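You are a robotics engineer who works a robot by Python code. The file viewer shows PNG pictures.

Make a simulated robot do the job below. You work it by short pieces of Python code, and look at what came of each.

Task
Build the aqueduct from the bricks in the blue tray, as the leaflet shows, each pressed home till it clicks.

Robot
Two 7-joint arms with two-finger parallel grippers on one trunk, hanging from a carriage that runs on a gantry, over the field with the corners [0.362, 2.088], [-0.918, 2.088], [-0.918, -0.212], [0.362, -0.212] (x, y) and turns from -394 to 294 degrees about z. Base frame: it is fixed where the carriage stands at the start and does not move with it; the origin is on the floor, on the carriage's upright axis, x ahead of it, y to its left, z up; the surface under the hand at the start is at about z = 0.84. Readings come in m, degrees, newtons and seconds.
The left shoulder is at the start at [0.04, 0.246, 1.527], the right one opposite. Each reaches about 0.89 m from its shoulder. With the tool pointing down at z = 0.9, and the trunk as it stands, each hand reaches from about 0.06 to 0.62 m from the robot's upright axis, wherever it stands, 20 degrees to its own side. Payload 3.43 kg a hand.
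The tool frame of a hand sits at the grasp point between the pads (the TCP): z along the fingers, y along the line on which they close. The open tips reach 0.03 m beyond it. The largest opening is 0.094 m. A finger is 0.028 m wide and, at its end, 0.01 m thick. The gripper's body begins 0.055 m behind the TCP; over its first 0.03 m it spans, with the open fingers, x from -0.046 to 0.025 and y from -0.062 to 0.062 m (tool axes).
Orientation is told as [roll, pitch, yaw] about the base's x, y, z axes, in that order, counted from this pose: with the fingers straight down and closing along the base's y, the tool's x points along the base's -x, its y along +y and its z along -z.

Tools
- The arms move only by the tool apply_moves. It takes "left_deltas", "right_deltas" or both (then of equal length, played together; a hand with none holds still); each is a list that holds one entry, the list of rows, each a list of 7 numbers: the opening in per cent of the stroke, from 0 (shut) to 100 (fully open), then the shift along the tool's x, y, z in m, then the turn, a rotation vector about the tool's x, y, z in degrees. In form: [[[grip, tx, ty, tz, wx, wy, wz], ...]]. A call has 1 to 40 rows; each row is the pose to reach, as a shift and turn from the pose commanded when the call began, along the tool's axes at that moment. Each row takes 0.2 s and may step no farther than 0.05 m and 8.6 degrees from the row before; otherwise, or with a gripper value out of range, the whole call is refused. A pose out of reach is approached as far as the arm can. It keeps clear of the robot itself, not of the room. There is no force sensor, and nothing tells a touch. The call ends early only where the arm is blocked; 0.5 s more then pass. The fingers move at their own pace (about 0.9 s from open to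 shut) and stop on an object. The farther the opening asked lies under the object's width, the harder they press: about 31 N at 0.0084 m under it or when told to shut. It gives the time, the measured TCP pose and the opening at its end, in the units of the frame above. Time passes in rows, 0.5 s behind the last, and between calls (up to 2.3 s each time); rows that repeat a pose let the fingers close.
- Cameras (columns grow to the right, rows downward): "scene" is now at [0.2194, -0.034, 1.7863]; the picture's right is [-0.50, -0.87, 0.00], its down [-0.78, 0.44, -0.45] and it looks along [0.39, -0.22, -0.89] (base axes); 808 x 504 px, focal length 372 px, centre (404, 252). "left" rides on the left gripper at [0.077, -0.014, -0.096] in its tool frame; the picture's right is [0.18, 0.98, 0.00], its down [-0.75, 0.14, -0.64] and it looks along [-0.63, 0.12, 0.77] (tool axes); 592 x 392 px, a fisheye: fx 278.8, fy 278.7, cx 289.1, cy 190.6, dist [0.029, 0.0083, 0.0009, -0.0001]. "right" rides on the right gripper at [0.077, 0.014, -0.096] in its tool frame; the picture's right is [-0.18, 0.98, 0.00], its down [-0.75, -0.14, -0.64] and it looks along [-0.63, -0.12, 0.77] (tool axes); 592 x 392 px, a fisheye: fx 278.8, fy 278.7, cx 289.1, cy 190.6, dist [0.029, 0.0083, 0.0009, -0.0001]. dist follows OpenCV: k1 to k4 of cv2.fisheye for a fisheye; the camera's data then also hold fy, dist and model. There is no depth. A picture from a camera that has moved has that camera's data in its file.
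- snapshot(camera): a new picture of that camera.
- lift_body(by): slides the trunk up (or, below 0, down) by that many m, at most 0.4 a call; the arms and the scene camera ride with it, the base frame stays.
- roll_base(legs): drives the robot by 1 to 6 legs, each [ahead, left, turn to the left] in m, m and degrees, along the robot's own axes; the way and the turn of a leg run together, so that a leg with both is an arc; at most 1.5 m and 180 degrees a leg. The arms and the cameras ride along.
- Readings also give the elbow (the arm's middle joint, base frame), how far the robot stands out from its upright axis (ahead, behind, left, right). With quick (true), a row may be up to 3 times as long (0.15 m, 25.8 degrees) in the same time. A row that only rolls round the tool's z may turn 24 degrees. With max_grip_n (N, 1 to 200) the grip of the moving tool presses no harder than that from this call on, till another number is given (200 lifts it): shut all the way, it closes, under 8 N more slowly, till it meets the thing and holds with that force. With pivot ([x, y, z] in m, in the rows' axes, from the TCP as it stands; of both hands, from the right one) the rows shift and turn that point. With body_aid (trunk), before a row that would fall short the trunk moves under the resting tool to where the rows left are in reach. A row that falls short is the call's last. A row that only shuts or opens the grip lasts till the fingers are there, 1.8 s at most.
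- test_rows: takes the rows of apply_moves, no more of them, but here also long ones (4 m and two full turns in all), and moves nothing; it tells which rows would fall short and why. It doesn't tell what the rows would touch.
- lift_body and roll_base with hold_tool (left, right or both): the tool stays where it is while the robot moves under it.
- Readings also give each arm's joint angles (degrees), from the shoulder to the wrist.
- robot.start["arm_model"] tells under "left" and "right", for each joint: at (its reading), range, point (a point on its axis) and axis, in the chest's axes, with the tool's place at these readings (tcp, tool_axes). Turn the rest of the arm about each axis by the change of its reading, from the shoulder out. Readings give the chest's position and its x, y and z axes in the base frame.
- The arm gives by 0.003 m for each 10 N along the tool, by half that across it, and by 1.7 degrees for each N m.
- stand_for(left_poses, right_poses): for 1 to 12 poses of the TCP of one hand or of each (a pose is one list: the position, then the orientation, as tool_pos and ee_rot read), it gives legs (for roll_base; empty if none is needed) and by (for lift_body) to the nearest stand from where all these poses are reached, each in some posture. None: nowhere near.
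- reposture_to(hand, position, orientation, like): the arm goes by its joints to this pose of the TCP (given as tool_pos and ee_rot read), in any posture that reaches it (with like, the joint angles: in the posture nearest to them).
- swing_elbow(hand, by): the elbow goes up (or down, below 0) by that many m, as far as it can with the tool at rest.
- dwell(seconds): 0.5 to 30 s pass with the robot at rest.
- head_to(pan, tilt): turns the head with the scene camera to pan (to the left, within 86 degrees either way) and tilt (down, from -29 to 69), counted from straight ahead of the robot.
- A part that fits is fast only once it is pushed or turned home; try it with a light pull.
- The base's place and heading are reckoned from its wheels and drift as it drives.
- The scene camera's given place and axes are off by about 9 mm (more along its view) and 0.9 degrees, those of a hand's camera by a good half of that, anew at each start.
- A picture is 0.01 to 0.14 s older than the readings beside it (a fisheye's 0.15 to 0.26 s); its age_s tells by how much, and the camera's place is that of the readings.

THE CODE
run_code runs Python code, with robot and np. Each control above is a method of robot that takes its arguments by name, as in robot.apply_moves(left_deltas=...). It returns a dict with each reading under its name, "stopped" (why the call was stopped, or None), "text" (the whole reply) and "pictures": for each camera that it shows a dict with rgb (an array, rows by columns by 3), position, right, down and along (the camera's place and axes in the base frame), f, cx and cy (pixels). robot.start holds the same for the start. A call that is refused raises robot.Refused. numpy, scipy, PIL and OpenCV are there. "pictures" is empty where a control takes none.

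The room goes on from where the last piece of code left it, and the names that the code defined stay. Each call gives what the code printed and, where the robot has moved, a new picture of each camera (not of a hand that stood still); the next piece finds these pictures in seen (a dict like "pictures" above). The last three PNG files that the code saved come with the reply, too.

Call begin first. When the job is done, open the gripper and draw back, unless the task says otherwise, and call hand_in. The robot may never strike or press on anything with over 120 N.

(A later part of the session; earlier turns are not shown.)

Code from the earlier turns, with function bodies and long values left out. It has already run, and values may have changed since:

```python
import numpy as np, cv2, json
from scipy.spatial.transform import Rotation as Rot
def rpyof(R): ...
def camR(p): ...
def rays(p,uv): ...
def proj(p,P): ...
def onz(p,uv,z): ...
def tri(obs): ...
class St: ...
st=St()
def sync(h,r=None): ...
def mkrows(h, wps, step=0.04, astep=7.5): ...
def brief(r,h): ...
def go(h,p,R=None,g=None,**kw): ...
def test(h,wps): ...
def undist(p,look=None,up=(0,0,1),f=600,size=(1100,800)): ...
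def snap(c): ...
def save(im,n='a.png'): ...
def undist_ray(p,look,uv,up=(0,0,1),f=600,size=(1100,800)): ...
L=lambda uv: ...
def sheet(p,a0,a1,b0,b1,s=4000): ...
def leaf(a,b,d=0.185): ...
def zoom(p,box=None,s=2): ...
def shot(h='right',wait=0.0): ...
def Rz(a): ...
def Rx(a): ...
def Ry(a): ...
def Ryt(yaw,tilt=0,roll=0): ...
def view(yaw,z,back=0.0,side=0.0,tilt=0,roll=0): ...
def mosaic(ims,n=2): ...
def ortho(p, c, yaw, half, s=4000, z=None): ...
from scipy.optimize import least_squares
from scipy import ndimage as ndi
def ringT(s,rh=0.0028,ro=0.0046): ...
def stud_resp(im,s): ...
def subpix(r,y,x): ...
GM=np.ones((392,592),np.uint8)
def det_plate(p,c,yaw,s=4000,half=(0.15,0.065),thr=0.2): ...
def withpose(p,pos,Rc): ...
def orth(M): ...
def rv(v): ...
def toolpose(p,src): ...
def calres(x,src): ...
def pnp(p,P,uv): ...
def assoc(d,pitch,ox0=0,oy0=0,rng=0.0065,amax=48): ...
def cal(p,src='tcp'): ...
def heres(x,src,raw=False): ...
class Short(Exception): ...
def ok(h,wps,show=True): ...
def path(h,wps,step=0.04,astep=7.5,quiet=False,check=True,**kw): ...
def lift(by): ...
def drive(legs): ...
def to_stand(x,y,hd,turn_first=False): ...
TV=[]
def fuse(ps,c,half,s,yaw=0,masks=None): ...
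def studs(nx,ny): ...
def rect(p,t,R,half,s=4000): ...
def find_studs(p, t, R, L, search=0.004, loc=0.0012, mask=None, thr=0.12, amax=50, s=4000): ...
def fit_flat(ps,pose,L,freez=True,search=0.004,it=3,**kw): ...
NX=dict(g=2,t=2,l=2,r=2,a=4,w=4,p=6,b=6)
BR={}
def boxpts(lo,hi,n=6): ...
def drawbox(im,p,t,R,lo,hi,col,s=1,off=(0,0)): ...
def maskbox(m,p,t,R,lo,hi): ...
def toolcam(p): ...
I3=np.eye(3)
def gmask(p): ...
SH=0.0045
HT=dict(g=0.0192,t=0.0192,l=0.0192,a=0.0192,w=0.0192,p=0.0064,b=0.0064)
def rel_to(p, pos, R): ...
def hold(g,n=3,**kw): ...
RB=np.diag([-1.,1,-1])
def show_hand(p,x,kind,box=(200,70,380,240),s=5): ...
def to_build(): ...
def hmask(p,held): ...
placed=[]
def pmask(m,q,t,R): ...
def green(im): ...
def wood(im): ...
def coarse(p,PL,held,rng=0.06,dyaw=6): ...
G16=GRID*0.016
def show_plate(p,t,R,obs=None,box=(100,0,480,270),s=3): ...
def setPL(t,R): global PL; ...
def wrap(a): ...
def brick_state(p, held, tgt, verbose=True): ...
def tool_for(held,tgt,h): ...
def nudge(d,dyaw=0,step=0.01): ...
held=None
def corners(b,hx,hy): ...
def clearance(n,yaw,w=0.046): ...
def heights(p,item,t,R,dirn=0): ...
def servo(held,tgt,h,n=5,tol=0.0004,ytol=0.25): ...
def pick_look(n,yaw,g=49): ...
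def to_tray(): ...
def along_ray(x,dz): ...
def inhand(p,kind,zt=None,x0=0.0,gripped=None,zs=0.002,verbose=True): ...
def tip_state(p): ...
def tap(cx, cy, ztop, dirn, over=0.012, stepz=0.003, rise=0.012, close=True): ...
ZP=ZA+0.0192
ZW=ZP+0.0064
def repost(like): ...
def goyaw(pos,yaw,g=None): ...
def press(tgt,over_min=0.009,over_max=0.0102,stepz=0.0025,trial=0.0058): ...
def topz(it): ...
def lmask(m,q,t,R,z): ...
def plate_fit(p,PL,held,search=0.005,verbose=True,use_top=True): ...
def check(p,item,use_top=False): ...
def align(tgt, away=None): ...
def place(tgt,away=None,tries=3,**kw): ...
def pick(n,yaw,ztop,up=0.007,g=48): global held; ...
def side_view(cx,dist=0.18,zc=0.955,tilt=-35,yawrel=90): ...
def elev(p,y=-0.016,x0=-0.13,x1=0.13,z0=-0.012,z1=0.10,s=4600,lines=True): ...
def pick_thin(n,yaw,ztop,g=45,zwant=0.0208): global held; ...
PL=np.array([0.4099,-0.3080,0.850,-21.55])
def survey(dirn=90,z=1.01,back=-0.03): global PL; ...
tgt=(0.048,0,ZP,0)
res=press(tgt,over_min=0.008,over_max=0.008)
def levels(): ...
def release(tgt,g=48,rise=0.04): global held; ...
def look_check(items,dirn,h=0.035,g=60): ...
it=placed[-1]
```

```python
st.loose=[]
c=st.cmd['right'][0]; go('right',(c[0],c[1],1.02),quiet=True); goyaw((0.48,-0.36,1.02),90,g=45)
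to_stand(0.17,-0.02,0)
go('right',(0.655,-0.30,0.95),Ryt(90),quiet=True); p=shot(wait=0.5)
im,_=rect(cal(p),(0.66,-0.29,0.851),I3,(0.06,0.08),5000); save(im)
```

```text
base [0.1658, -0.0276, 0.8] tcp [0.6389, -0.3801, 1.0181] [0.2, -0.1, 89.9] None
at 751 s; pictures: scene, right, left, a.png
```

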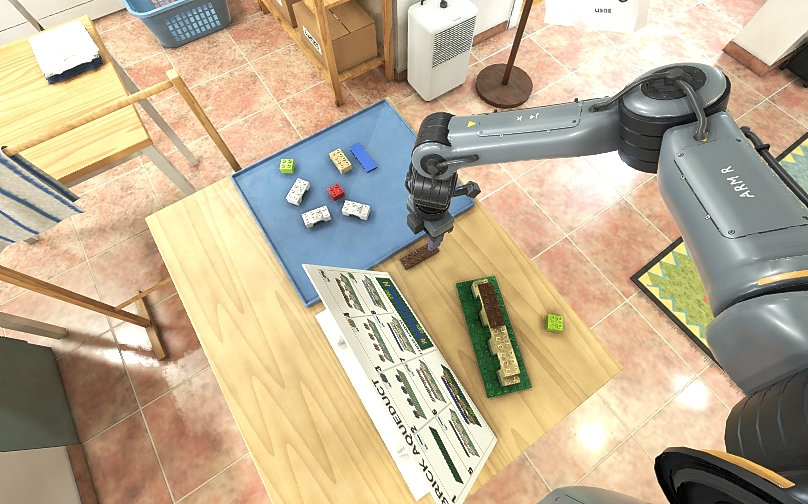

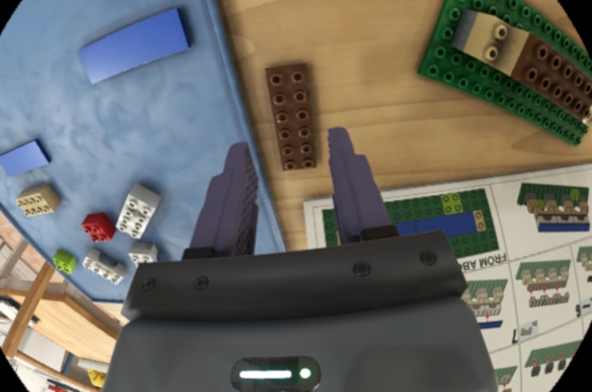

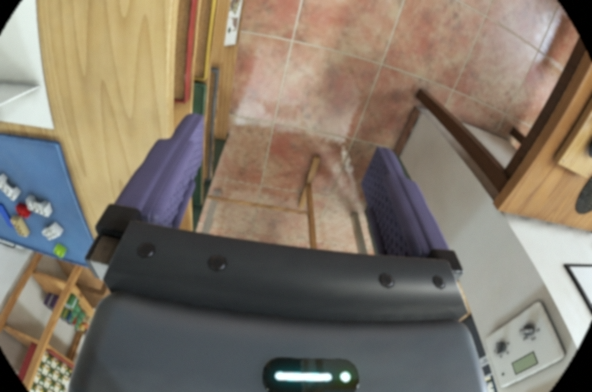

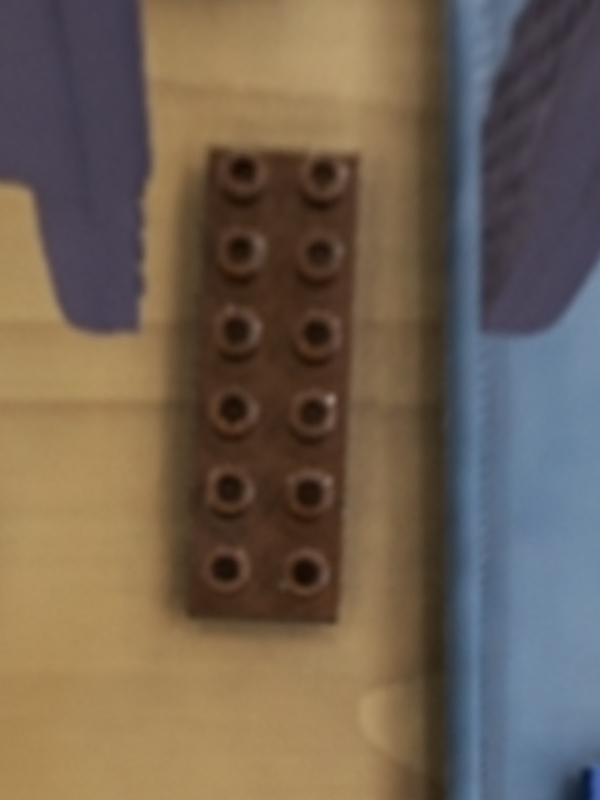

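```python
BR['p1']=np.array([0.6551,-0.2842,0.851,87.5])
pick_thin('p1',87.5,0.851,g=42)
c=st.cmd['right'][0]; go('right',(c[0]-0.02,c[1]-0.07,1.0),quiet=True)
to_build(); survey()
tgt=(-0.048,0,ZP,180); align(tgt,away=(-1,0))
res=press(tgt,over_min=0.008,over_max=0.008); print(res)
```

```text
look p1 [ 0.6549 -0.2842  0.8502 87.5173] 12 0.08 shift [-0.2 -0.  -0.8]
inhand mm [-1.21  2.62 31.81] yaw -0.05 n 12 rms 0.11
inhand mm [-0.31 -0.61 20.91] yaw -0.02 n 12 rms 0.12
inhand mm [-0.3  -0.37 20.84] yaw 0.21 n 12 rms 0.13
width 0.031 0.031
base [0.0008, 0.0029, 0.7] tcp [0.4685, -0.3255, 1.0297] [-0.1, -0.1, 87.6] None
plate [ 0.4103 -0.3094  0.8504] rpy [ -0.21   0.25 -21.55] n 47 top 20 rms 0.13
plate shift mm [0.8 1.  0.3]
err mm [ 0.37 -0.12 18.91] yaw -0.20 tilt [0.21 0.01] n 18 cmd-tcp [-1.7 -0.6 -1.6] plate [  0.4117  -0.3088   0.851  -21.5882]
err mm [-2.38  0.07  6.06] yaw -0.19 tilt [0.21 0.01] n 21 cmd-tcp [-1.1 -0.3 -0.6] plate [  0.4107  -0.3091   0.8505 -21.5992]
err mm [0.08 0.8  6.7 ] yaw 0.30 tilt [ 0.22 -0.  ] n 21 cmd-tcp [-3.2 -0.2 -0.3] plate [  0.4122  -0.3097   0.8497 -21.6838]
err mm [-0.26 -0.16  6.6 ] yaw -0.21 tilt [ 0.19 -0.02] n 21 cmd-tcp [-1.5  0.4 -0.9] plate [  0.411   -0.3099   0.8502 -21.6747]
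  over 0.5 err [ 0.14 -0.51  3.92] yaw -0.14 dz (np.float64(3.6), np.float64(3.5))
  over 0.6 err [ 0.05 -0.41  3.95] yaw -0.18 dz (np.float64(3.7), np.float64(3.7))
  over 2.4 err [-0.1   0.07  3.31] yaw 0.05 dz (np.float64(3.4), np.float64(3.3))
  over 4.7 err [-0.1   0.07  3.05] yaw 0.06 dz (np.float64(3.1), np.float64(3.1))
  over 7.0 err [-0.07  0.07  2.91] yaw 0.07 dz (np.float64(2.9), np.float64(2.7))
  over 8.1 err [-0.07  0.03  2.85] yaw 0.10 dz (np.float64(2.9), np.float64(2.8))
force limit
True
at 778 s; pictures: scene, right, left, hand.png, plate.png
```

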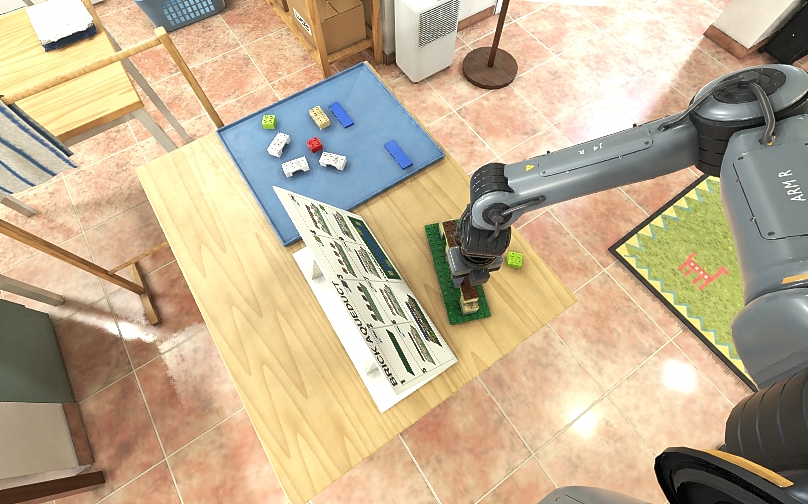

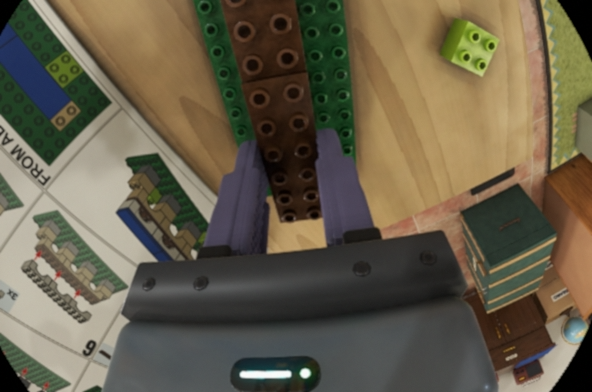

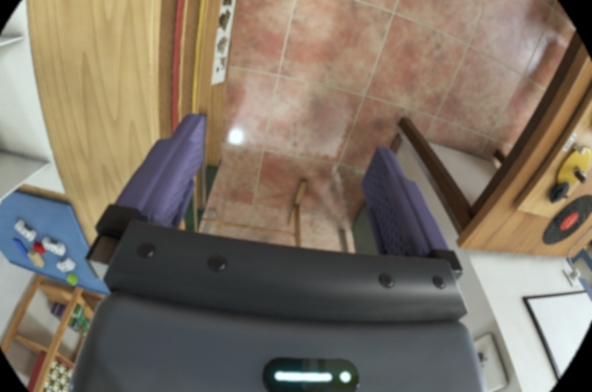

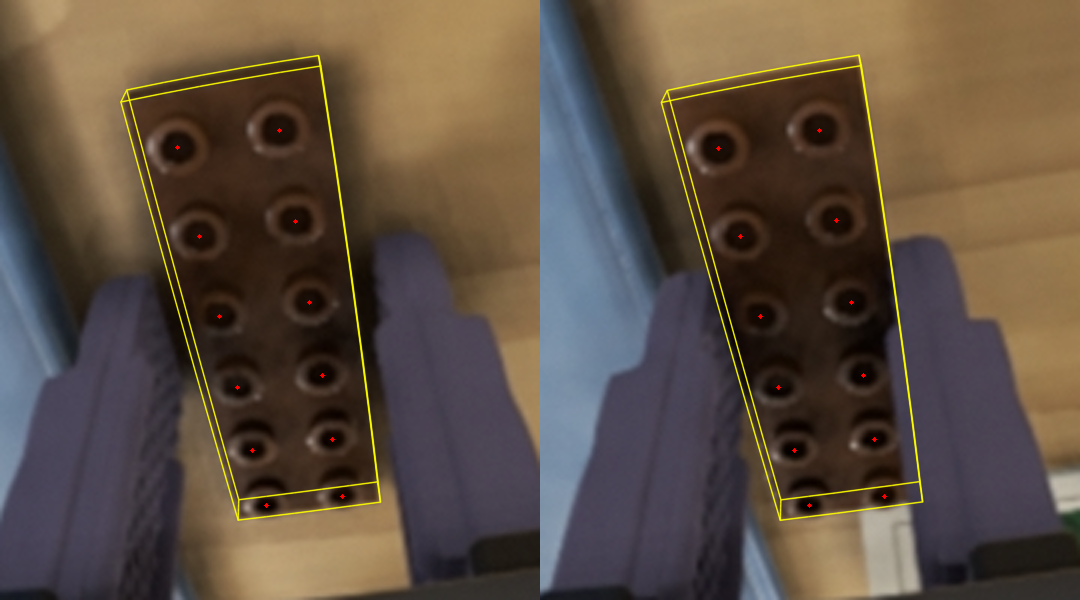

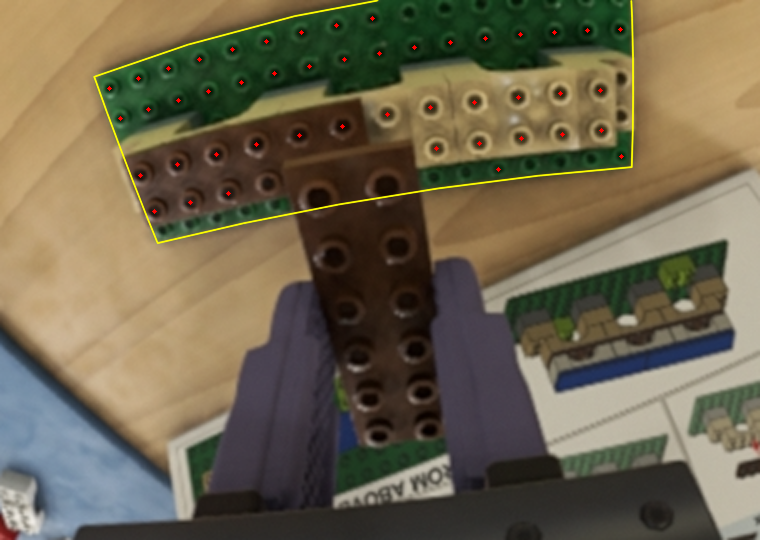

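```python
release(tgt); it=placed[-1]
tap(it[1],it[2],topz(it),180,over=0.018)
look_check([it],180)
```

```text
check ('p', -0.048, 0) dz mm [nan nan 2.5 2.8 2.8 2.7 2.5 2.9 2.8 2.8 2.6 3.1] mean 2.76
tap (-0.048, 0) xy [ 0.6 -1.1] (over,z): [(2.7, 3.67), (5.6, 3.61), (8.4, 3.39), (9.0, 0.96), (11.5, 0.53), (14.5, 0.52), (17.3, 0.31), (18.0, 0.3)]
check ('p', -0.048, 0) dz mm [ 0.1  0.3 -0.3 -0.1 -0.6 -0.2 -0.5 -0.5 -0.5 -0.3 -0.5 -0. ] mean -0.26
at 798 s; pictures: scene, right
```

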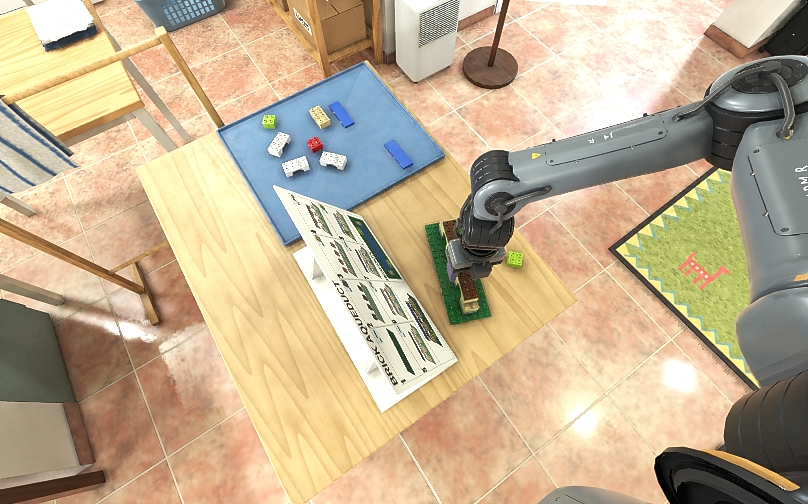

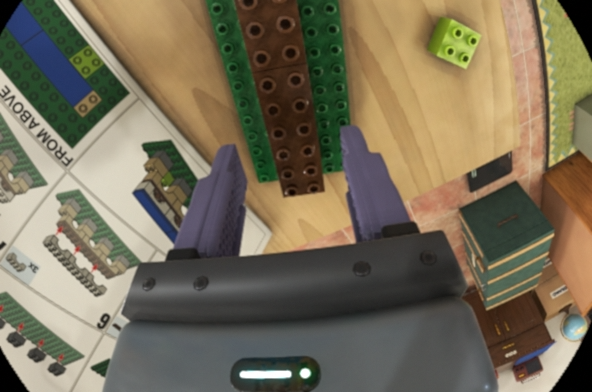

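```python
st.loose=[]
to_tray(); pick('w2',79.7,0.8672,up=0.004)
to_build(); survey(z=1.02)
tgt=(0.064,0,ZW,0); place(tgt); release(tgt)
```

```text
base [0.3563, -0.1766, 51.6] tcp [0.9486, -0.1189, 1.0503] [0.2, -0.2, 110.7] None
look w2 [ 0.8797 -0.1265  0.8691 79.6669] 8 0.06 shift [-0.5  2.1  0.8]
zt by reading 8.6
inhand mm [ 0.33 -1.63  9.8 ] yaw -0.10 n 8 rms 0.09
inhand mm [-0.75 -1.12  9.97] yaw -0.04 n 8 rms 0.06
inhand mm [-0.59 -0.38  9.97] yaw 0.04 n 6 rms 0.14
width 0.0307 0.0307
base [-0.0033, -0.0085, 0.4] tcp [0.363, -0.3819, 1.0296] [-0.2, 0.1, 28.4] None
plate [ 0.4098 -0.3091  0.8493] rpy [ -0.22   0.17 -21.96] n 48 top 24 rms 0.12
plate shift mm [-1.4 -0.2  0.1]
err mm [-1.62  0.39 16.93] yaw 0.07 tilt [ 0.38 -0.08] n 22 cmd-tcp [ 1.1 -0.6  0.2] plate [  0.4098  -0.3093   0.8504 -21.9217]
err mm [-0.42  0.04 17.68] yaw 0.08 tilt [ 0.32 -0.06] n 22 cmd-tcp [ 0.7 -0.5 -0.6] plate [  0.4105  -0.3092   0.8509 -21.9381]
err mm [ 0.37 -0.33  5.95] yaw 0.10 tilt [ 0.35 -0.07] n 22 cmd-tcp [-0.   0.2  1. ] plate [  0.4108  -0.3094   0.85   -21.959 ]
err mm [0.08 0.21 6.21] yaw 0.10 tilt [ 0.36 -0.06] n 22 cmd-tcp [-1.3  0.7  0.4] plate [  0.412   -0.3103   0.8504 -21.956 ]
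  over 0.4 err [0.01 0.02 3.79] yaw 0.00 dz (np.float64(3.6), np.float64(3.7))
  over 2.3 err [ 0.06 -0.02  3.21] yaw 0.00 dz (np.float64(3.1), np.float64(3.2))
  over 4.1 err [ 0.08 -0.02  2.51] yaw 0.01 dz (np.float64(2.5), np.float64(2.6))
  over 4.4 err [0.06 0.02 0.31] yaw 0.02 dz (np.float64(0.1), np.float64(0.3))
  over 6.8 err [0.06 0.02 0.17] yaw 0.02 dz (np.float64(-0.1), np.float64(0.1))
  over 9.2 err [0.07 0.07 0.08] yaw 0.05 dz (np.float64(-0.2), np.float64(0.1))
check ('w', 0.064, 0) dz mm [0.2 0.1 0.1 0.2 0.3 0.4 0.3 0.3] mean 0.24
at 843 s; pictures: scene, right, left, hand.png, plate.png
```

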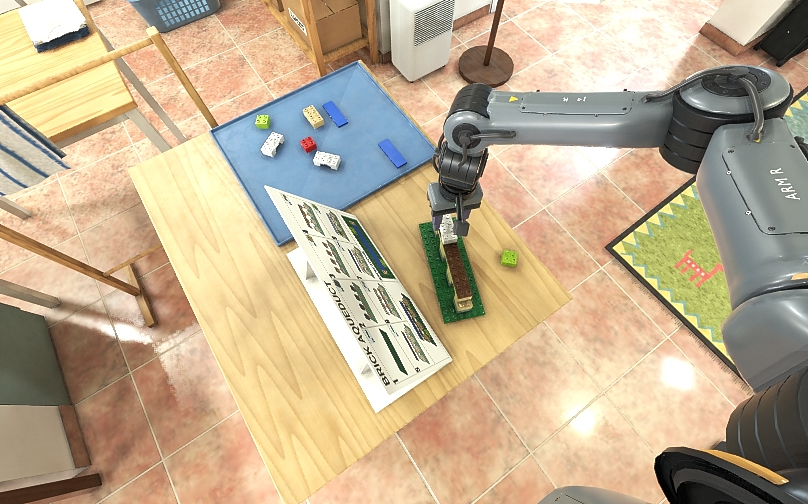

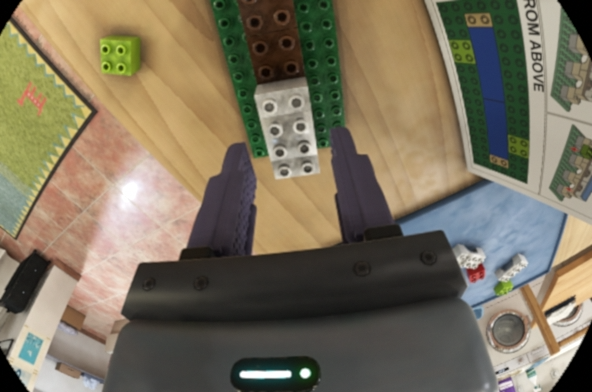

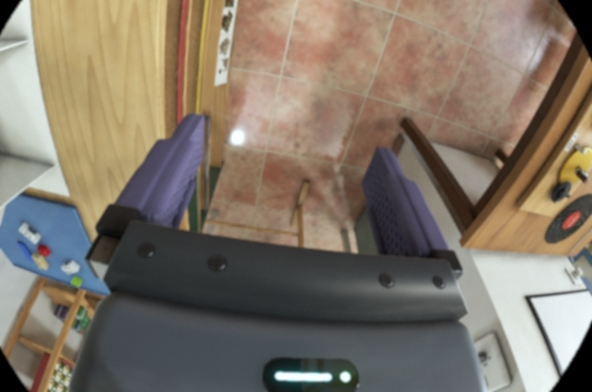

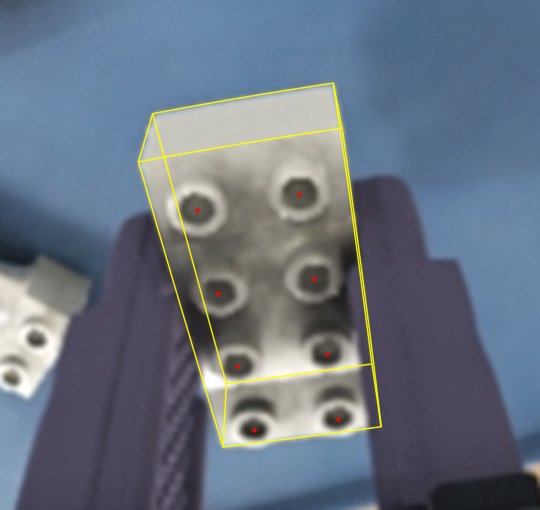

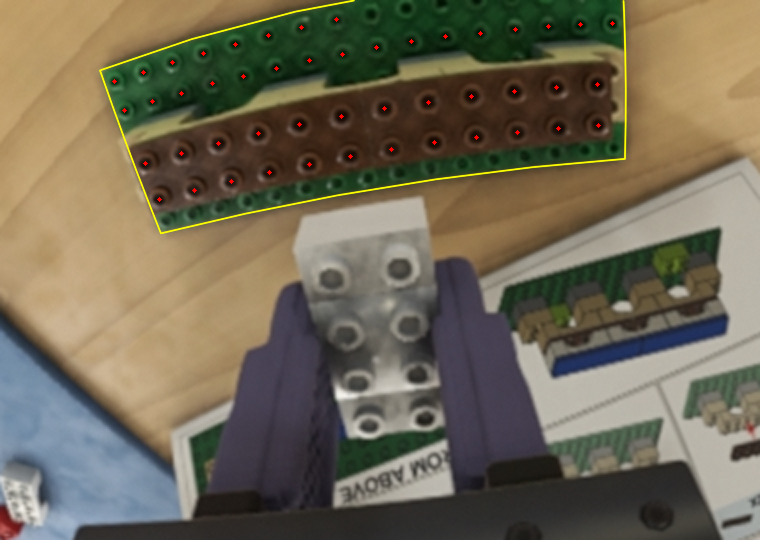

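```python
to_tray(); pick('w3',124.6,0.8672,up=0.004)
to_build(); survey(z=1.02,back=-0.015)
tgt=(0.0,0,ZW,180); place(tgt,away=(-1,0)); release(tgt)
```

```text
base [0.3411, -0.1717, 51.3] tcp [0.9332, -0.1023, 1.0497] [0.2, -0.3, 111.1] None
look w3 [  0.971   -0.1214   0.866  124.4112] 8 0.05 shift [ 0.7  3.  -2.5]
zt by reading 11.4
inhand mm [-0.38 -0.42 11.36] yaw -0.42 n 8 rms 0.09
inhand mm [-0.31 -0.46 11.32] yaw 0.03 n 6 rms 0.15
width 0.0309 0.0309
base [-0.0025, 0.0009, 0.1] tcp [0.4286, -0.4627, 1.0305] [-0.1, 0.2, 72.8] None
plate [ 0.4134 -0.3103  0.8505] rpy [ -0.26   0.17 -21.78] n 53 top 21 rms 0.15
plate shift mm [ 0.9 -0.4 -0.1]
err mm [-1.21 -1.47 30.05] yaw 0.00 tilt [-0.03 -0.11] n 21 cmd-tcp [ 2.5 -1.4  0.8] plate [  0.4123  -0.3082   0.8493 -22.07  ]
err mm [-0.24 -0.19 31.1 ] yaw -0.03 tilt [-0.02 -0.11] n 22 cmd-tcp [ 2.9 -0.7 -0.7] plate [  0.4119  -0.3089   0.8496 -22.037 ]
err mm [-2.16  1.18  5.56] yaw 0.03 tilt [-0.02 -0.17] n 16 cmd-tcp [ 1.5 -0.8  0.1] plate [  0.4122  -0.3097   0.8497 -22.0902]
err mm [-0.35 -0.36  6.9 ] yaw 0.05 tilt [-0.05 -0.15] n 13 cmd-tcp [ 0.9 -0.  -0.5] plate [  0.4132  -0.3096   0.8494 -22.1102]
err mm [-0.39  0.35  5.76] yaw 0.02 tilt [-0.03 -0.15] n 15 cmd-tcp [ 1.8 -0.3 -1.5] plate [  0.4123  -0.3099   0.8512 -22.0802]
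err mm [-0.25  0.22  7.01] yaw 0.00 tilt [-0.06 -0.17] n 15 cmd-tcp [ 1.1 -1.7 -1.3] plate [  0.4131  -0.3087   0.8501 -22.0681]
  over 0.2 err [0.3  0.03 3.55] yaw 0.07 dz (np.float64(3.2), np.float64(2.5))
  over 2.5 err [0.34 0.02 3.4 ] yaw 0.07 dz (np.float64(3.0), np.float64(2.4))
Traceback (most recent call last):
  File "code49", line 17, in press
    p,e,ey,over=step(min(stepz,over_max-over+0.0002)); hist.append(e[2])
                ~~~~^^^^^^^^^^^^^^^^^^^^^^^^^^^^^^^^^
  File "code49", line 6, in step
    nudge((lat[0],lat[1],-d),dy,step=0.003); done+=d; p=shot(wait=0.5); e,ey=brick_state(p,held,tgt,False)
                                                                             ~~~~~~~~~~~^^^^^^^^^^^^^^^^^^
  File "code32", line 8, in brick_state
    t,R,ob=plate_fit(p,PL,held,verbose=False); setPL(t,R)
           ~~~~~~~~~^^^^^^^^^^^^^^^^^^^^^^^^^
  File "code50", line 29, in plate_fit
    assert Ps and sum(map(len,Ps))>=7,('few studs',sum(map(len,Ps)))
           ^^^^^^^^^^^^^^^^^^^^^^^^^^
AssertionError: ('few studs', 6)
at 881 s; pictures: scene, right, left, hand.png, plate.png
```

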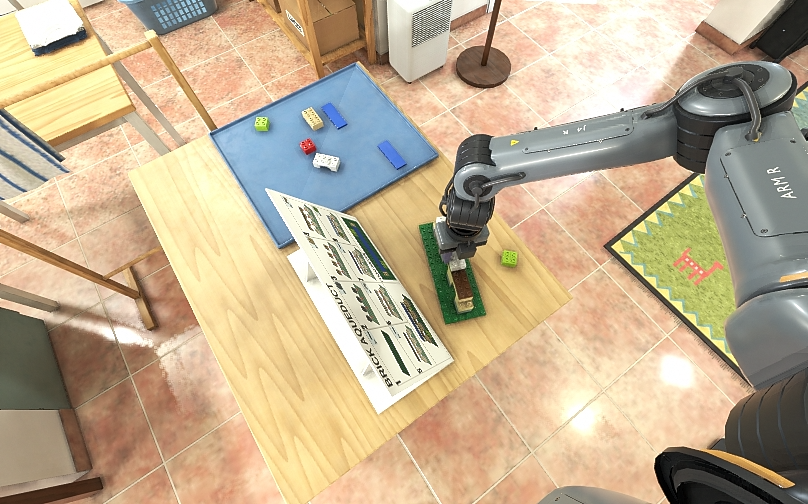

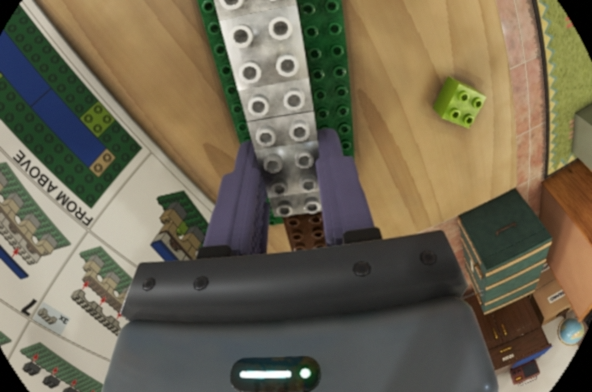

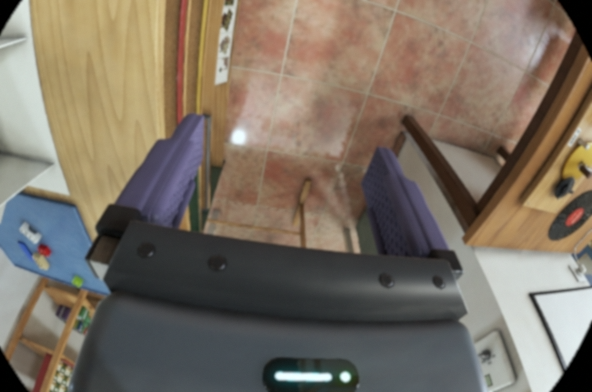

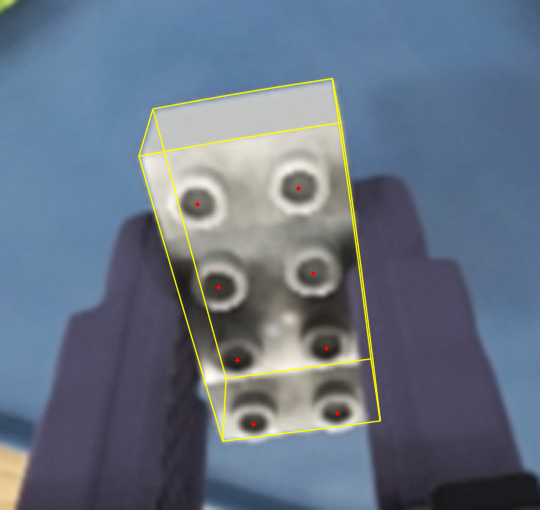

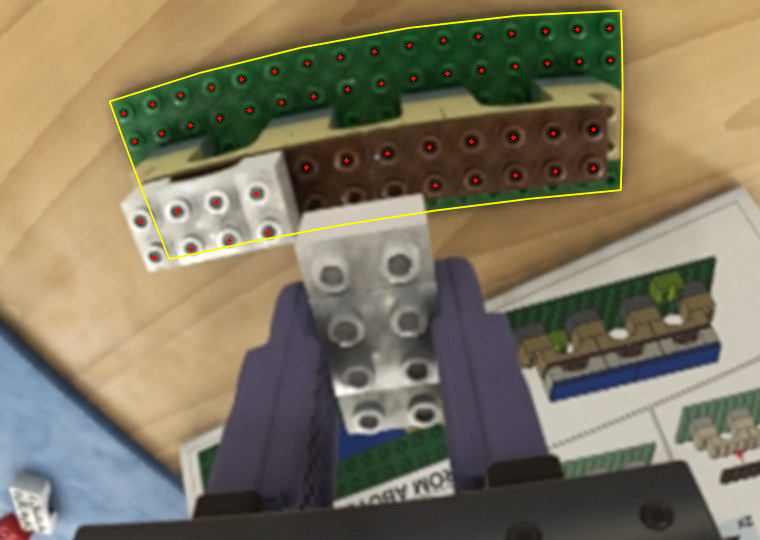

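```python
def plate_fit(p,PL,held,search=0.005,verbose=True,use_top=True):
    q=cal(p); t=PL[:3].copy(); R=Rz(PL[3]); m0=hmask(p,held); lv_=levels()
    for k in range(4):
        Ps=[];uvs=[]
        for z,L in lv_:
            if z>0 and not use_top: continue
            i,uv,sc=find_studs(q,t+R@[0,0,z],R,L,search=search if k==0 else 0.0008,loc=0.0022 if k==0 else 0.0012,mask=lmask(m0,q,t,R,z),amax=48 if z==0 else 42,thr=0.09 if z==0 else 0.15)
            if len(i)>=(4 if k==0 else 1): Ps.append(L[i]+[0,0,z]); uvs.append(uv)
        assert Ps and sum(map(len,Ps))>=7,('few studs',sum(map(len,Ps)))
        P=np.vstack(Ps); uv=np.vstack(uvs); t0,Rr=t.copy(),R.copy()
        def f(y):
            Rn=rv(y[3:])@Rr
            return np.r_[(proj(q,t0+y[:3]+P@Rn.T)-uv).ravel()/0.15,Rn[:2,2]/np.radians(0.15)]
        s=least_squares(f,np.zeros(6),loss='soft_l1',f_scale=1.5,x_scale=[1e-3]*3+[5e-3]*3)
        t=t0+s.x[:3]; R=rv(s.x[3:])@Rr
        if k>=2 and np.linalg.norm(s.x[:3])<0.00005: break
    e=np.sqrt(np.mean(s.fun[:-2]**2))*0.15; st.rms=e
    if verbose or e>0.35: print('plate',t,'rpy',Rot.from_matrix(R).as_euler('xyz',degrees=True).round(2),'n',len(P),'top',(P[:,2]>0).sum(),'rms %.2f'%e)
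    return t,R,(P,uv)
p=shot(); plate_fit(p,PL,held); e,ey=brick_state(p,held,tgt)
done=0.0036+0.005-0.00015; over=done-(0.00701-e[2]); 
for k in range(4):
    nudge((0,0,-0.0022),step=0.003); done+=0.0022; p=shot(wait=0.5); e,ey=brick_state(p,held,tgt); over=done-(0.00701-e[2]); print(over,heights(p,('w',)+tgt[:3],*st.fit[:2]).round(1))
    if over>0.0088: break
st.over=over; save(show_plate(p,*st.fit),'b.png')
release(tgt)
```

```text
plate [ 0.4135 -0.3089  0.8499] rpy [ -0.12  -0.01 -22.08] n 15 top 4 rms 0.08
err mm [0.29 0.05 1.38] yaw 0.02 tilt [-0.02 -0.31] n 15 cmd-tcp [ 0.1 -1.  -4.1] plate [  0.4135  -0.3089   0.8499 -22.0845]
err mm [ 0.32 -0.04  0.59] yaw 0.11 tilt [-0.16 -0.16] n 16 cmd-tcp [ 0.4 -0.5 -5.1] plate [  0.4132  -0.3093   0.8495 -22.1762]
0.004232824140549508 [ 0.2  0.2  0.   0.3 -0.4  nan -0.7  nan]
err mm [ 0.37 -0.04  0.74] yaw 0.10 tilt [-0.18 -0.09] n 16 cmd-tcp [ 0.4 -0.5 -7.3] plate [  0.4132  -0.3093   0.8493 -22.1629]
0.006584949663804354 [ 0.3  0.2  0.1  0.4 -0.3  nan -0.6  nan]
err mm [ 0.37 -0.04  0.66] yaw 0.10 tilt [-0.16 -0.08] n 16 cmd-tcp [ 0.3 -0.5 -9.4] plate [  0.4133  -0.3093   0.8493 -22.1679]
0.008697877928247447 [ 0.2  0.2  0.1  0.3 -0.3  nan -0.5  nan]
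err mm [ 0.34 -0.03  0.55] yaw 0.07 tilt [-0.13 -0.14] n 16 cmd-tcp [  0.2  -0.5 -11.5] plate [  0.4135  -0.3094   0.8493 -22.1379]
0.010792029265580486 [ 0.2  0.1  0.   0.2 -0.4  nan -0.5  nan]
check ('w', 0.0, 0) dz mm [-0.2 -0.2 -0.2  0.1 -0.3 -0.2 -0.1 -0.3] mean -0.18
at 888 s; pictures: scene, right, b.png
```

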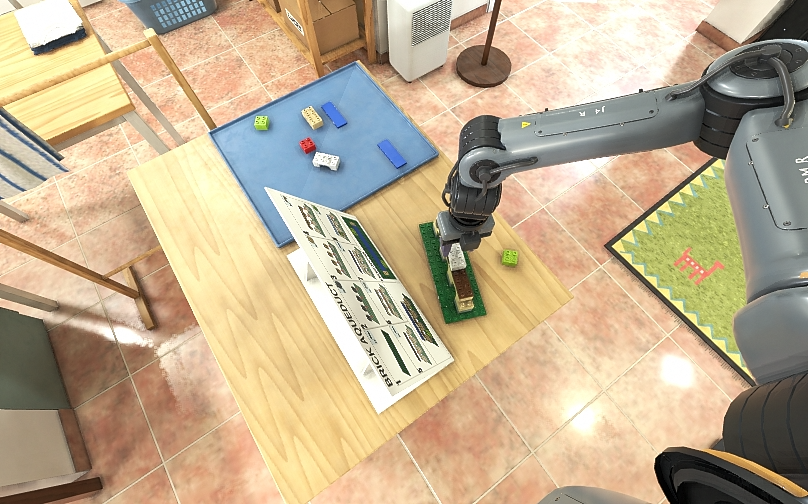

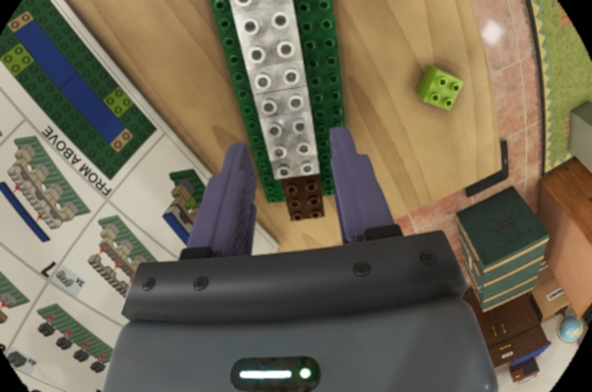

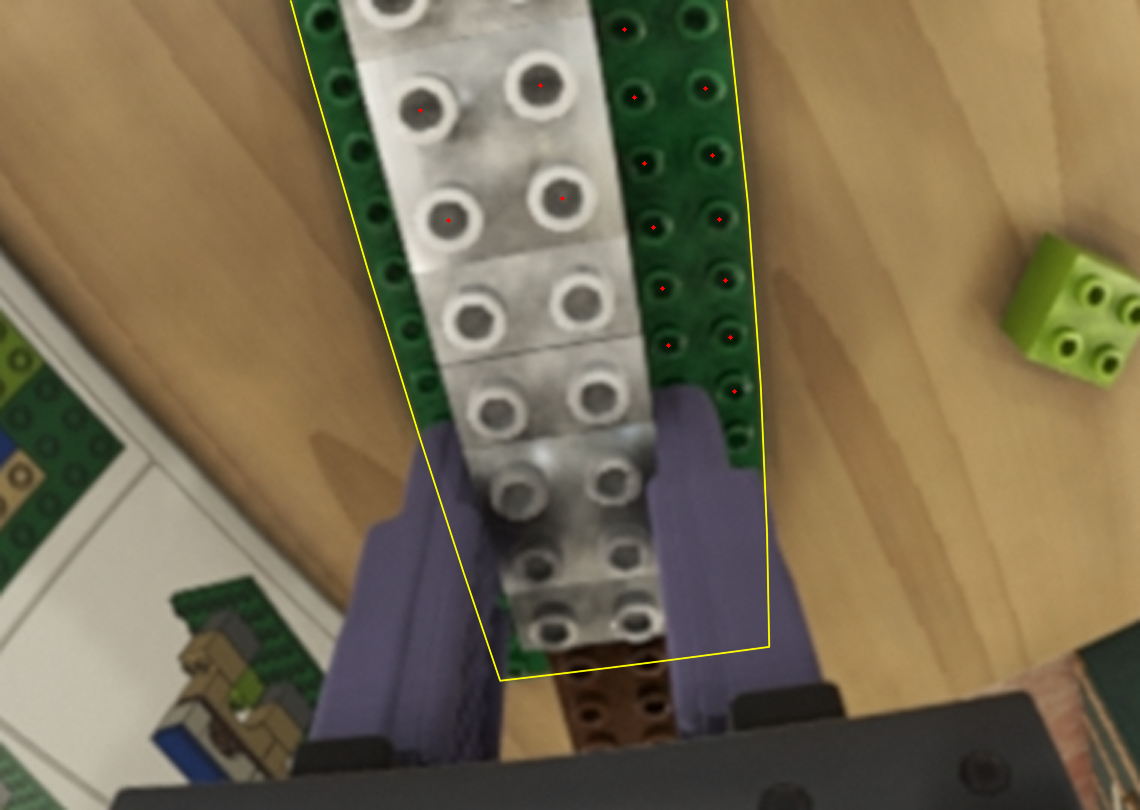

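```python
to_tray(); pick('w1',221.4,0.8672,up=0.004)
to_build(); survey(z=1.02,back=-0.015)
tgt=(-0.064,0,ZW,180); place(tgt,away=(-1,0)); release(tgt)
```

```text
base [0.3425, -0.1797, 52.2] tcp [0.9319, -0.1056, 1.0509] [0.1, 0.0, 112.7] None
look w1 [ 0.8411 -0.2189  0.8668 41.236 ] 8 0.09 shift [-0.6  1.  -1.5]
zt by reading 9.6
inhand mm [-1.34 -0.   10.17] yaw 0.13 n 8 rms 0.11
inhand mm [-1.23 -0.39 10.12] yaw 0.08 n 5 rms 0.12
width 0.0311 0.0311
base [0.0016, -0.005, 0.2] tcp [0.2777, -0.4176, 1.0296] [0.2, 0.1, 169.3] None
plate [ 0.4124 -0.3101  0.8505] rpy [ -0.15   0.23 -22.08] n 53 top 21 rms 0.11
plate shift mm [-1.  -0.9  0.2]
err mm [-0.2  -2.38 31.35] yaw -0.06 tilt [-0.2 -0. ] n 21 cmd-tcp [ 0.9  1.1 -0.6] plate [  0.4125  -0.3091   0.8494 -22.0584]
err mm [ 0.35  0.22 29.65] yaw -0.03 tilt [-0.2  -0.02] n 23 cmd-tcp [-0.5  0.9 -2. ] plate [  0.4133  -0.3093   0.8512 -22.0922]
err mm [-2.77  0.28  6.4 ] yaw 0.01 tilt [-0.15 -0.04] n 9 cmd-tcp [-0.5  1.2 -0.7] plate [  0.4134  -0.3098   0.85   -22.1275]
err mm [-0.99 -0.31  6.22] yaw 0.16 tilt [-0.24 -0.1 ] n 15 cmd-tcp [ 1.7 -0.2 -0.8] plate [  0.4118  -0.3084   0.8503 -22.2755]
err mm [-0.62  0.67  6.38] yaw 0.11 tilt [-0.29 -0.09] n 15 cmd-tcp [ 0.4 -0.2 -1.3] plate [  0.4129  -0.3092   0.8507 -22.2295]
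err mm [0.34 0.47 6.3 ] yaw 0.09 tilt [-0.26 -0.06] n 16 cmd-tcp [ 0.4 -1.1 -0.4] plate [  0.4123  -0.3082   0.8497 -22.2076]
err mm [0.28 0.45 6.28] yaw 0.10 tilt [-0.26 -0.06] n 16 cmd-tcp [ 0.2 -1.2 -0.4] plate [  0.4123  -0.3082   0.8498 -22.2195]
err mm [0.29 0.49 6.3 ] yaw 0.07 tilt [-0.26 -0.05] n 16 cmd-tcp [ 0.  -1.4 -0.4] plate [  0.4122  -0.3082   0.8497 -22.1911]
err mm [-0.78  0.67  6.08] yaw 0.12 tilt [-0.26 -0.1 ] n 13 cmd-tcp [-1.3 -0.8 -1.2] plate [  0.4143  -0.3096   0.8508 -22.2379]
err mm [-1.04 -0.36  6.03] yaw 0.15 tilt [-0.24 -0.09] n 15 cmd-tcp [-0.1 -0.5 -0.7] plate [  0.4139  -0.3095   0.8506 -22.2632]
Traceback (most recent call last):
  File "code67", line 4, in <module>
    tgt=(-0.064,0,ZW,180); place(tgt,away=(-1,0)); release(tgt)
                           ~~~~~^^^^^^^^^^^^^^^^^
  File "code52", line 14, in place
    align(tgt,away)
    ~~~~~^^^^^^^^^^
  File "code52", line 11, in align
    assert np.hypot(*e[:2])<0.0009
           ^^^^^^^^^^^^^^^^^^^^^^^
AssertionError
at 930 s; pictures: scene, right, left, hand.png, plate.png
```

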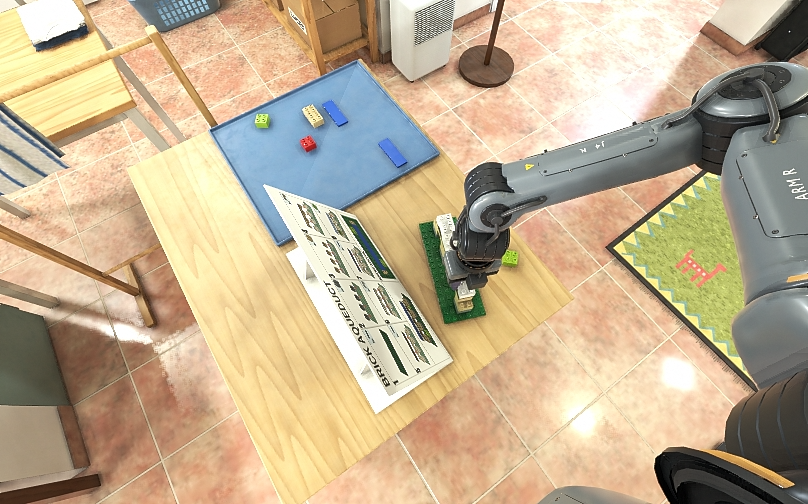

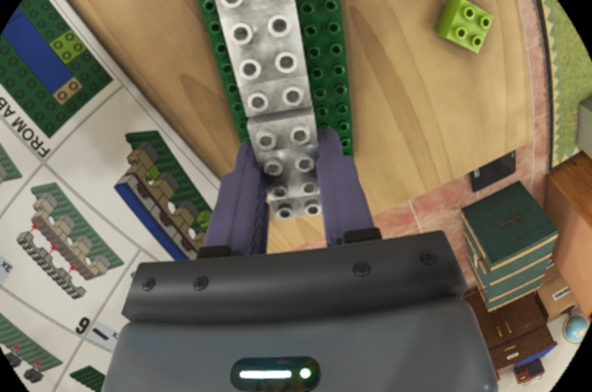

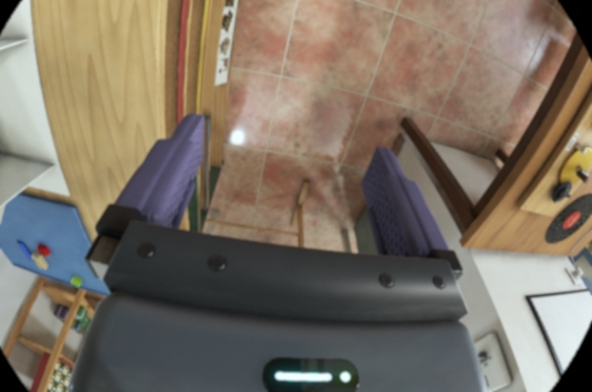

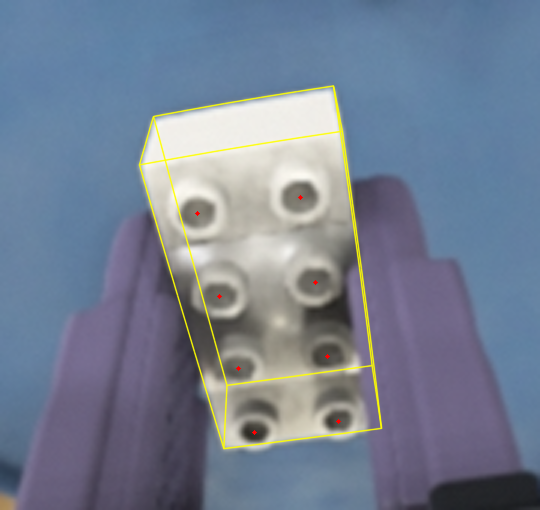

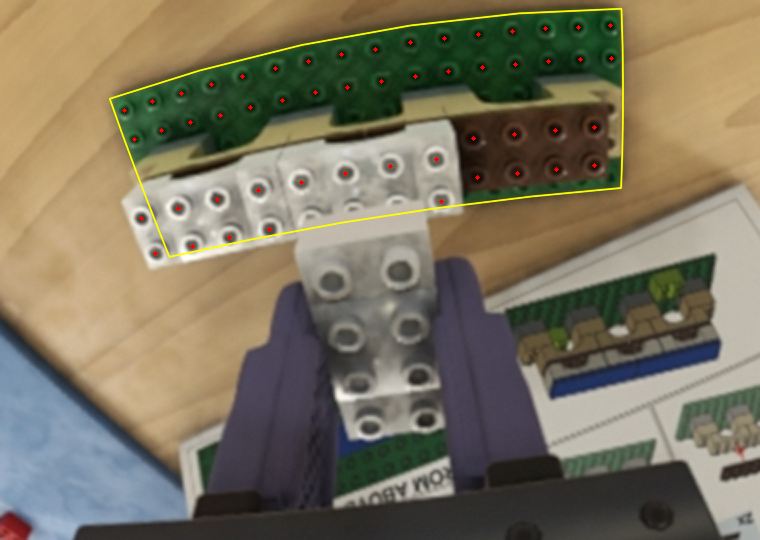

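```python
p,e=servo(held,tgt,0.0062,n=7,tol=0.00045)
if press(tgt): release(tgt)
```

```text
err mm [-1.23 -0.35  5.93] yaw 0.17 tilt [-0.25 -0.12] n 15 cmd-tcp [-0.1 -0.5 -0.7] plate [  0.4139  -0.3096   0.8507 -22.2868]
err mm [0.57 0.04 6.04] yaw -0.30 tilt [-0.29 -0.12] n 16 cmd-tcp [-0.1 -0.8 -0.2] plate [  0.4132  -0.3091   0.8502 -22.2157]
err mm [ 0.44 -0.84  7.2 ] yaw -0.33 tilt [-0.29 -0.07] n 16 cmd-tcp [ 0.2 -1.1 -1.4] plate [  0.413   -0.3075   0.8502 -21.7828]
err mm [-0.33  0.33  6.19] yaw 0.09 tilt [-0.27 -0.05] n 14 cmd-tcp [ 0.8 -0.5 -0.8] plate [  0.4124  -0.3093   0.85   -22.1126]
err mm [0.09 0.05 5.71] yaw 0.16 tilt [-0.21 -0.05] n 11 cmd-tcp [-0.1 -0.2  0.1] plate [  0.4132  -0.3094   0.8496 -22.1733]
  over 0.5 err [ 0.32 -0.17  3.93] yaw 0.15 dz (np.float64(3.7), np.float64(3.5))
  over 2.7 err [ 0.34 -0.14  3.59] yaw 0.11 dz (np.float64(3.3), np.float64(3.1))
  over 4.9 err [ 0.39 -0.16  3.3 ] yaw 0.14 dz (np.float64(3.0), np.float64(2.6))
  over 4.6 err [ 0.34 -0.08  0.51] yaw 0.13 dz (np.float64(0.3), np.float64(-0.1))
  over 6.9 err [ 0.35 -0.06  0.35] yaw 0.12 dz (np.float64(0.2), np.float64(-0.3))
  over 9.6 err [ 0.4  -0.02  0.53] yaw 0.13 dz (np.float64(0.3), np.float64(-0.1))
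  over 10.4 err [ 0.42 -0.02  0.49] yaw 0.14 dz (np.float64(0.3), np.float64(-0.1))
check ('w', -0.064, 0) dz mm [-0.2  0.1 -0.3 -0.1 -0.4 -0.  -0.4 -0.3] mean -0.19
at 944 s; pictures: scene, right
```

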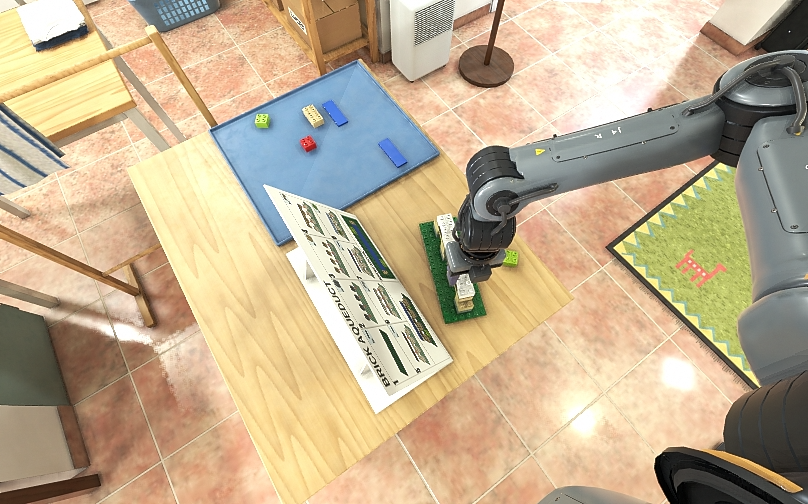

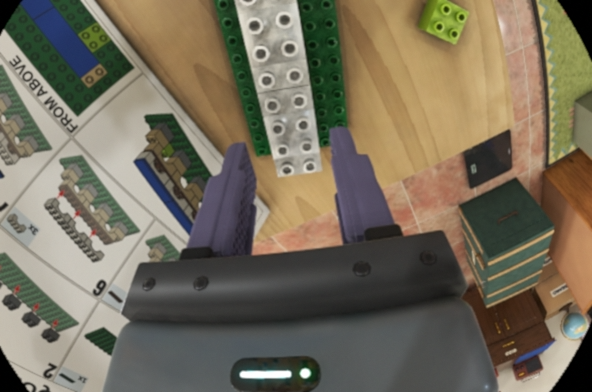

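```python
TLX,TLY,TH=0.0479,0.0159,0.0064
def blueness(im):
    f=im.astype(np.float32); return (f[...,2]-0.5*(f[...,0]+f[...,1]))/(f.sum(2)+30)
def tile_edges(q,t,R):
    # silhouette edges of the tile (t: centre of the top face), as (points, outward direction)
    c=R.T@(q['position']-t); E=[]
    for ax,sg in((0,1),(0,-1),(1,1),(1,-1)):
        h=(TLX,TLY)[ax]; o=(TLY,TLX)[ax]; z=-TH if sg*c[ax]>h else 0
        s_=np.linspace(-o+0.004,o-0.004,9 if ax==0 else 23); P=np.zeros((len(s_),3)); P[:,ax]=sg*h; P[:,1-ax]=s_; P[:,2]=z
        n=np.zeros(3); n[ax]=sg; E.append((P,n,(ax,sg)))
    return E
def tile_fit(p,q,x,base,mask,prior=None,search=(7,3,2),verbose=True,feat=None):
    # x=(x,y,z,yaw) of the top face; orientation base@Rz(yaw)
    F=blueness(p['rgb']) if feat is None else feat; x=np.array(x,float); me=cv2.erode(mask,np.ones((5,5),np.uint8))
    for rng in search:
        R=base@Rz(x[3]); Ps=[];Ns=[];Us=[];ids=[]
        for P,n,id_ in tile_edges(q,x[:3],R):
            uv=proj(q,x[:3]+P@R.T); tg=np.cross(n,[0,0,1.]); tv=proj(q,x[:3]+(P+tg*1e-3)@R.T)-uv; tv/=np.linalg.norm(tv,axis=1)[:,None]
            nv=np.stack([-tv[:,1],tv[:,0]],1); ov=proj(q,x[:3]+(P+n*1e-3)@R.T)-uv; nv*=np.sign((nv*ov).sum(1))[:,None]
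            s_=np.arange(-rng-3,rng+3.01,0.25)
            for a in range(len(P)):
                if not(5<uv[a,0]<586 and 8<uv[a,1]<386) or not me[int(uv[a,1]),int(uv[a,0])]: continue
                pr=np.mean([ndi.map_coordinates(F,[(uv[a,1]+s_*nv[a,1]+w*tv[a,1]),(uv[a,0]+s_*nv[a,0]+w*tv[a,0])],order=1,mode='nearest') for w in(-1.5,0,1.5)],0)
                g=-ndi.gaussian_filter1d(pr,2.5,order=1); j=12+np.argmax(g[12:-12])
                if g[j]*4<0.012: continue
                w=np.clip(g[j-8:j+9]-0.35*g[j],0,None); d=(w*s_[j-8:j+9]).sum()/w.sum()
                Ps.append(P[a]);Ns.append(nv[a]);Us.append(uv[a]+d*nv[a]);ids.append(id_)
        Ps,Ns,Us=map(np.array,(Ps,Ns,Us))
        def f(y):
            r=((proj(q,y[:3]+Ps@(base@Rz(y[3])).T)-Us)*Ns).sum(1)/0.3
            return np.r_[r,prior(y)] if prior else r
        s=least_squares(f,x,loss='soft_l1',x_scale=[1e-3]*3+[1]); x=s.x
    r=s.fun[:len(Ps)]*0.3
    if verbose: print('tile',(x[:3]*1000).round(2),'yaw %.2f'%x[3],'n',len(Ps),'rms %.2f'%np.sqrt(np.mean(r**2)),{k:round(float(np.mean([a for a,i in zip(r,ids) if i==k])),2) for k in set(ids)})
    st.tile=Us
    return x
def show_tile(p,q,x,base,box=(200,50,380,250),s=4):
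    im=zoom(p,box,s).copy(); drawbox(im,q,x[:3],base@Rz(x[3]),(-TLX,-TLY,-TH),(TLX,TLY,0),(255,255,0),s,box[:2])
    for uv in st.tile: cv2.circle(im,tuple(np.round((uv-box[:2]+0.5)*s-0.5).astype(int).tolist()),2,(255,0,0),-1)
    return im
ZTT=0.8494
for n,v in(('b1',TV[3]),('b2',TV[2])):
    q=cal(v); m=(blueness(v['rgb'])>0.24)&(GM>0); lab,k=ndi.label(m)
    for i in range(1,k+1):
        yy,xx=np.nonzero(lab==i)
        if len(yy)<300: continue
        P=onz(q,np.stack([xx,yy],1),ZTT); r=cv2.minAreaRect((P[:,:2]*1000).astype(np.float32)); print(n,len(yy),r)
```

```text
b1 2703 ((766.04931640625, -379.1267395019531), (95.78231048583984, 33.62788391113281), 0.500761091709137)
b1 359 ((546.4989013671875, -112.70985412597656), (34.002159118652344, 83.25736236572266), 86.44048309326172)
b2 1779 ((767.0098876953125, -380.1304016113281), (34.20674514770508, 100.42366027832031), 89.94756317138672)
b2 1539 ((988.205078125, -321.394287109375), (68.20720672607422, 35.04795455932617), 0.07536719739437103)
at 944 s; pictures: none, as the robot has not moved
```

```python
BR['b1']=np.array([0.7662,-0.3792,ZTT,0.3]); BR['b2']=np.array([0.975,-0.321,ZTT,0.0])
def tile_approach(n,yaw,g=47):
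    b=BR[n]; goyaw((b[0],b[1],0.99),yaw,g); go('right',(b[0],b[1],b[2]+0.065),quiet=True); p=shot(wait=0.5)
    y=tile_fit(p,cal(p),b,I3,gmask(p),prior=lambda y:[(y[2]-ZTT)/0.002],search=(12,6,3,2)); im1=show_tile(p,cal(p),y,I3,box=(200,20,380,220),s=3)
    yw=yaw+((y[3]-yaw+45)%90-45); R=Ryt(yw); tt,_=toolpose(p,'tcp'); off=st.cmd['right'][0]-tt; off[2]=0
    tg=np.array([y[0],y[1],ZTT+0.0245+0.008])+off
    path('right',[(tg+[0,0,0.015],R,g),(tg,R,g,0.01)],quiet=True); p0=shot(wait=0.5)
    x0=tile_fit(p0,toolcam(p0),(0,0,p0['tcp'][2]-ZTT,0),RB,gmask(p0))
    save(np.hstack([im1,show_tile(p0,toolcam(p0),x0,RB,s=3)]))
    return p0,x0
to_tray(); p0,x0=tile_approach('b1',180.3); print(p0['tcp'],st.cmd['right'][0])
```

```text
base [0.3441, -0.1796, 51.4] tcp [0.9323, -0.1103, 1.0507] [-0.1, 0.0, 111.0] None
tile [ 764.89 -377.38  848.59] yaw -0.05 n 64 rms 0.21 {(0, 1): -0.01, (1, 1): 0.03, (0, -1): -0.01, (1, -1): 0.01}
tile [ 0.86 -0.59 33.16] yaw -0.21 n 64 rms 0.34 {(0, 1): -0.11, (1, 1): 0.21, (0, -1): -0.06, (1, -1): 0.13}
[ 0.7627 -0.3797  0.8812] [ 0.7635 -0.3783  0.8819]
at 959 s; pictures: scene, right, left, a.png
```

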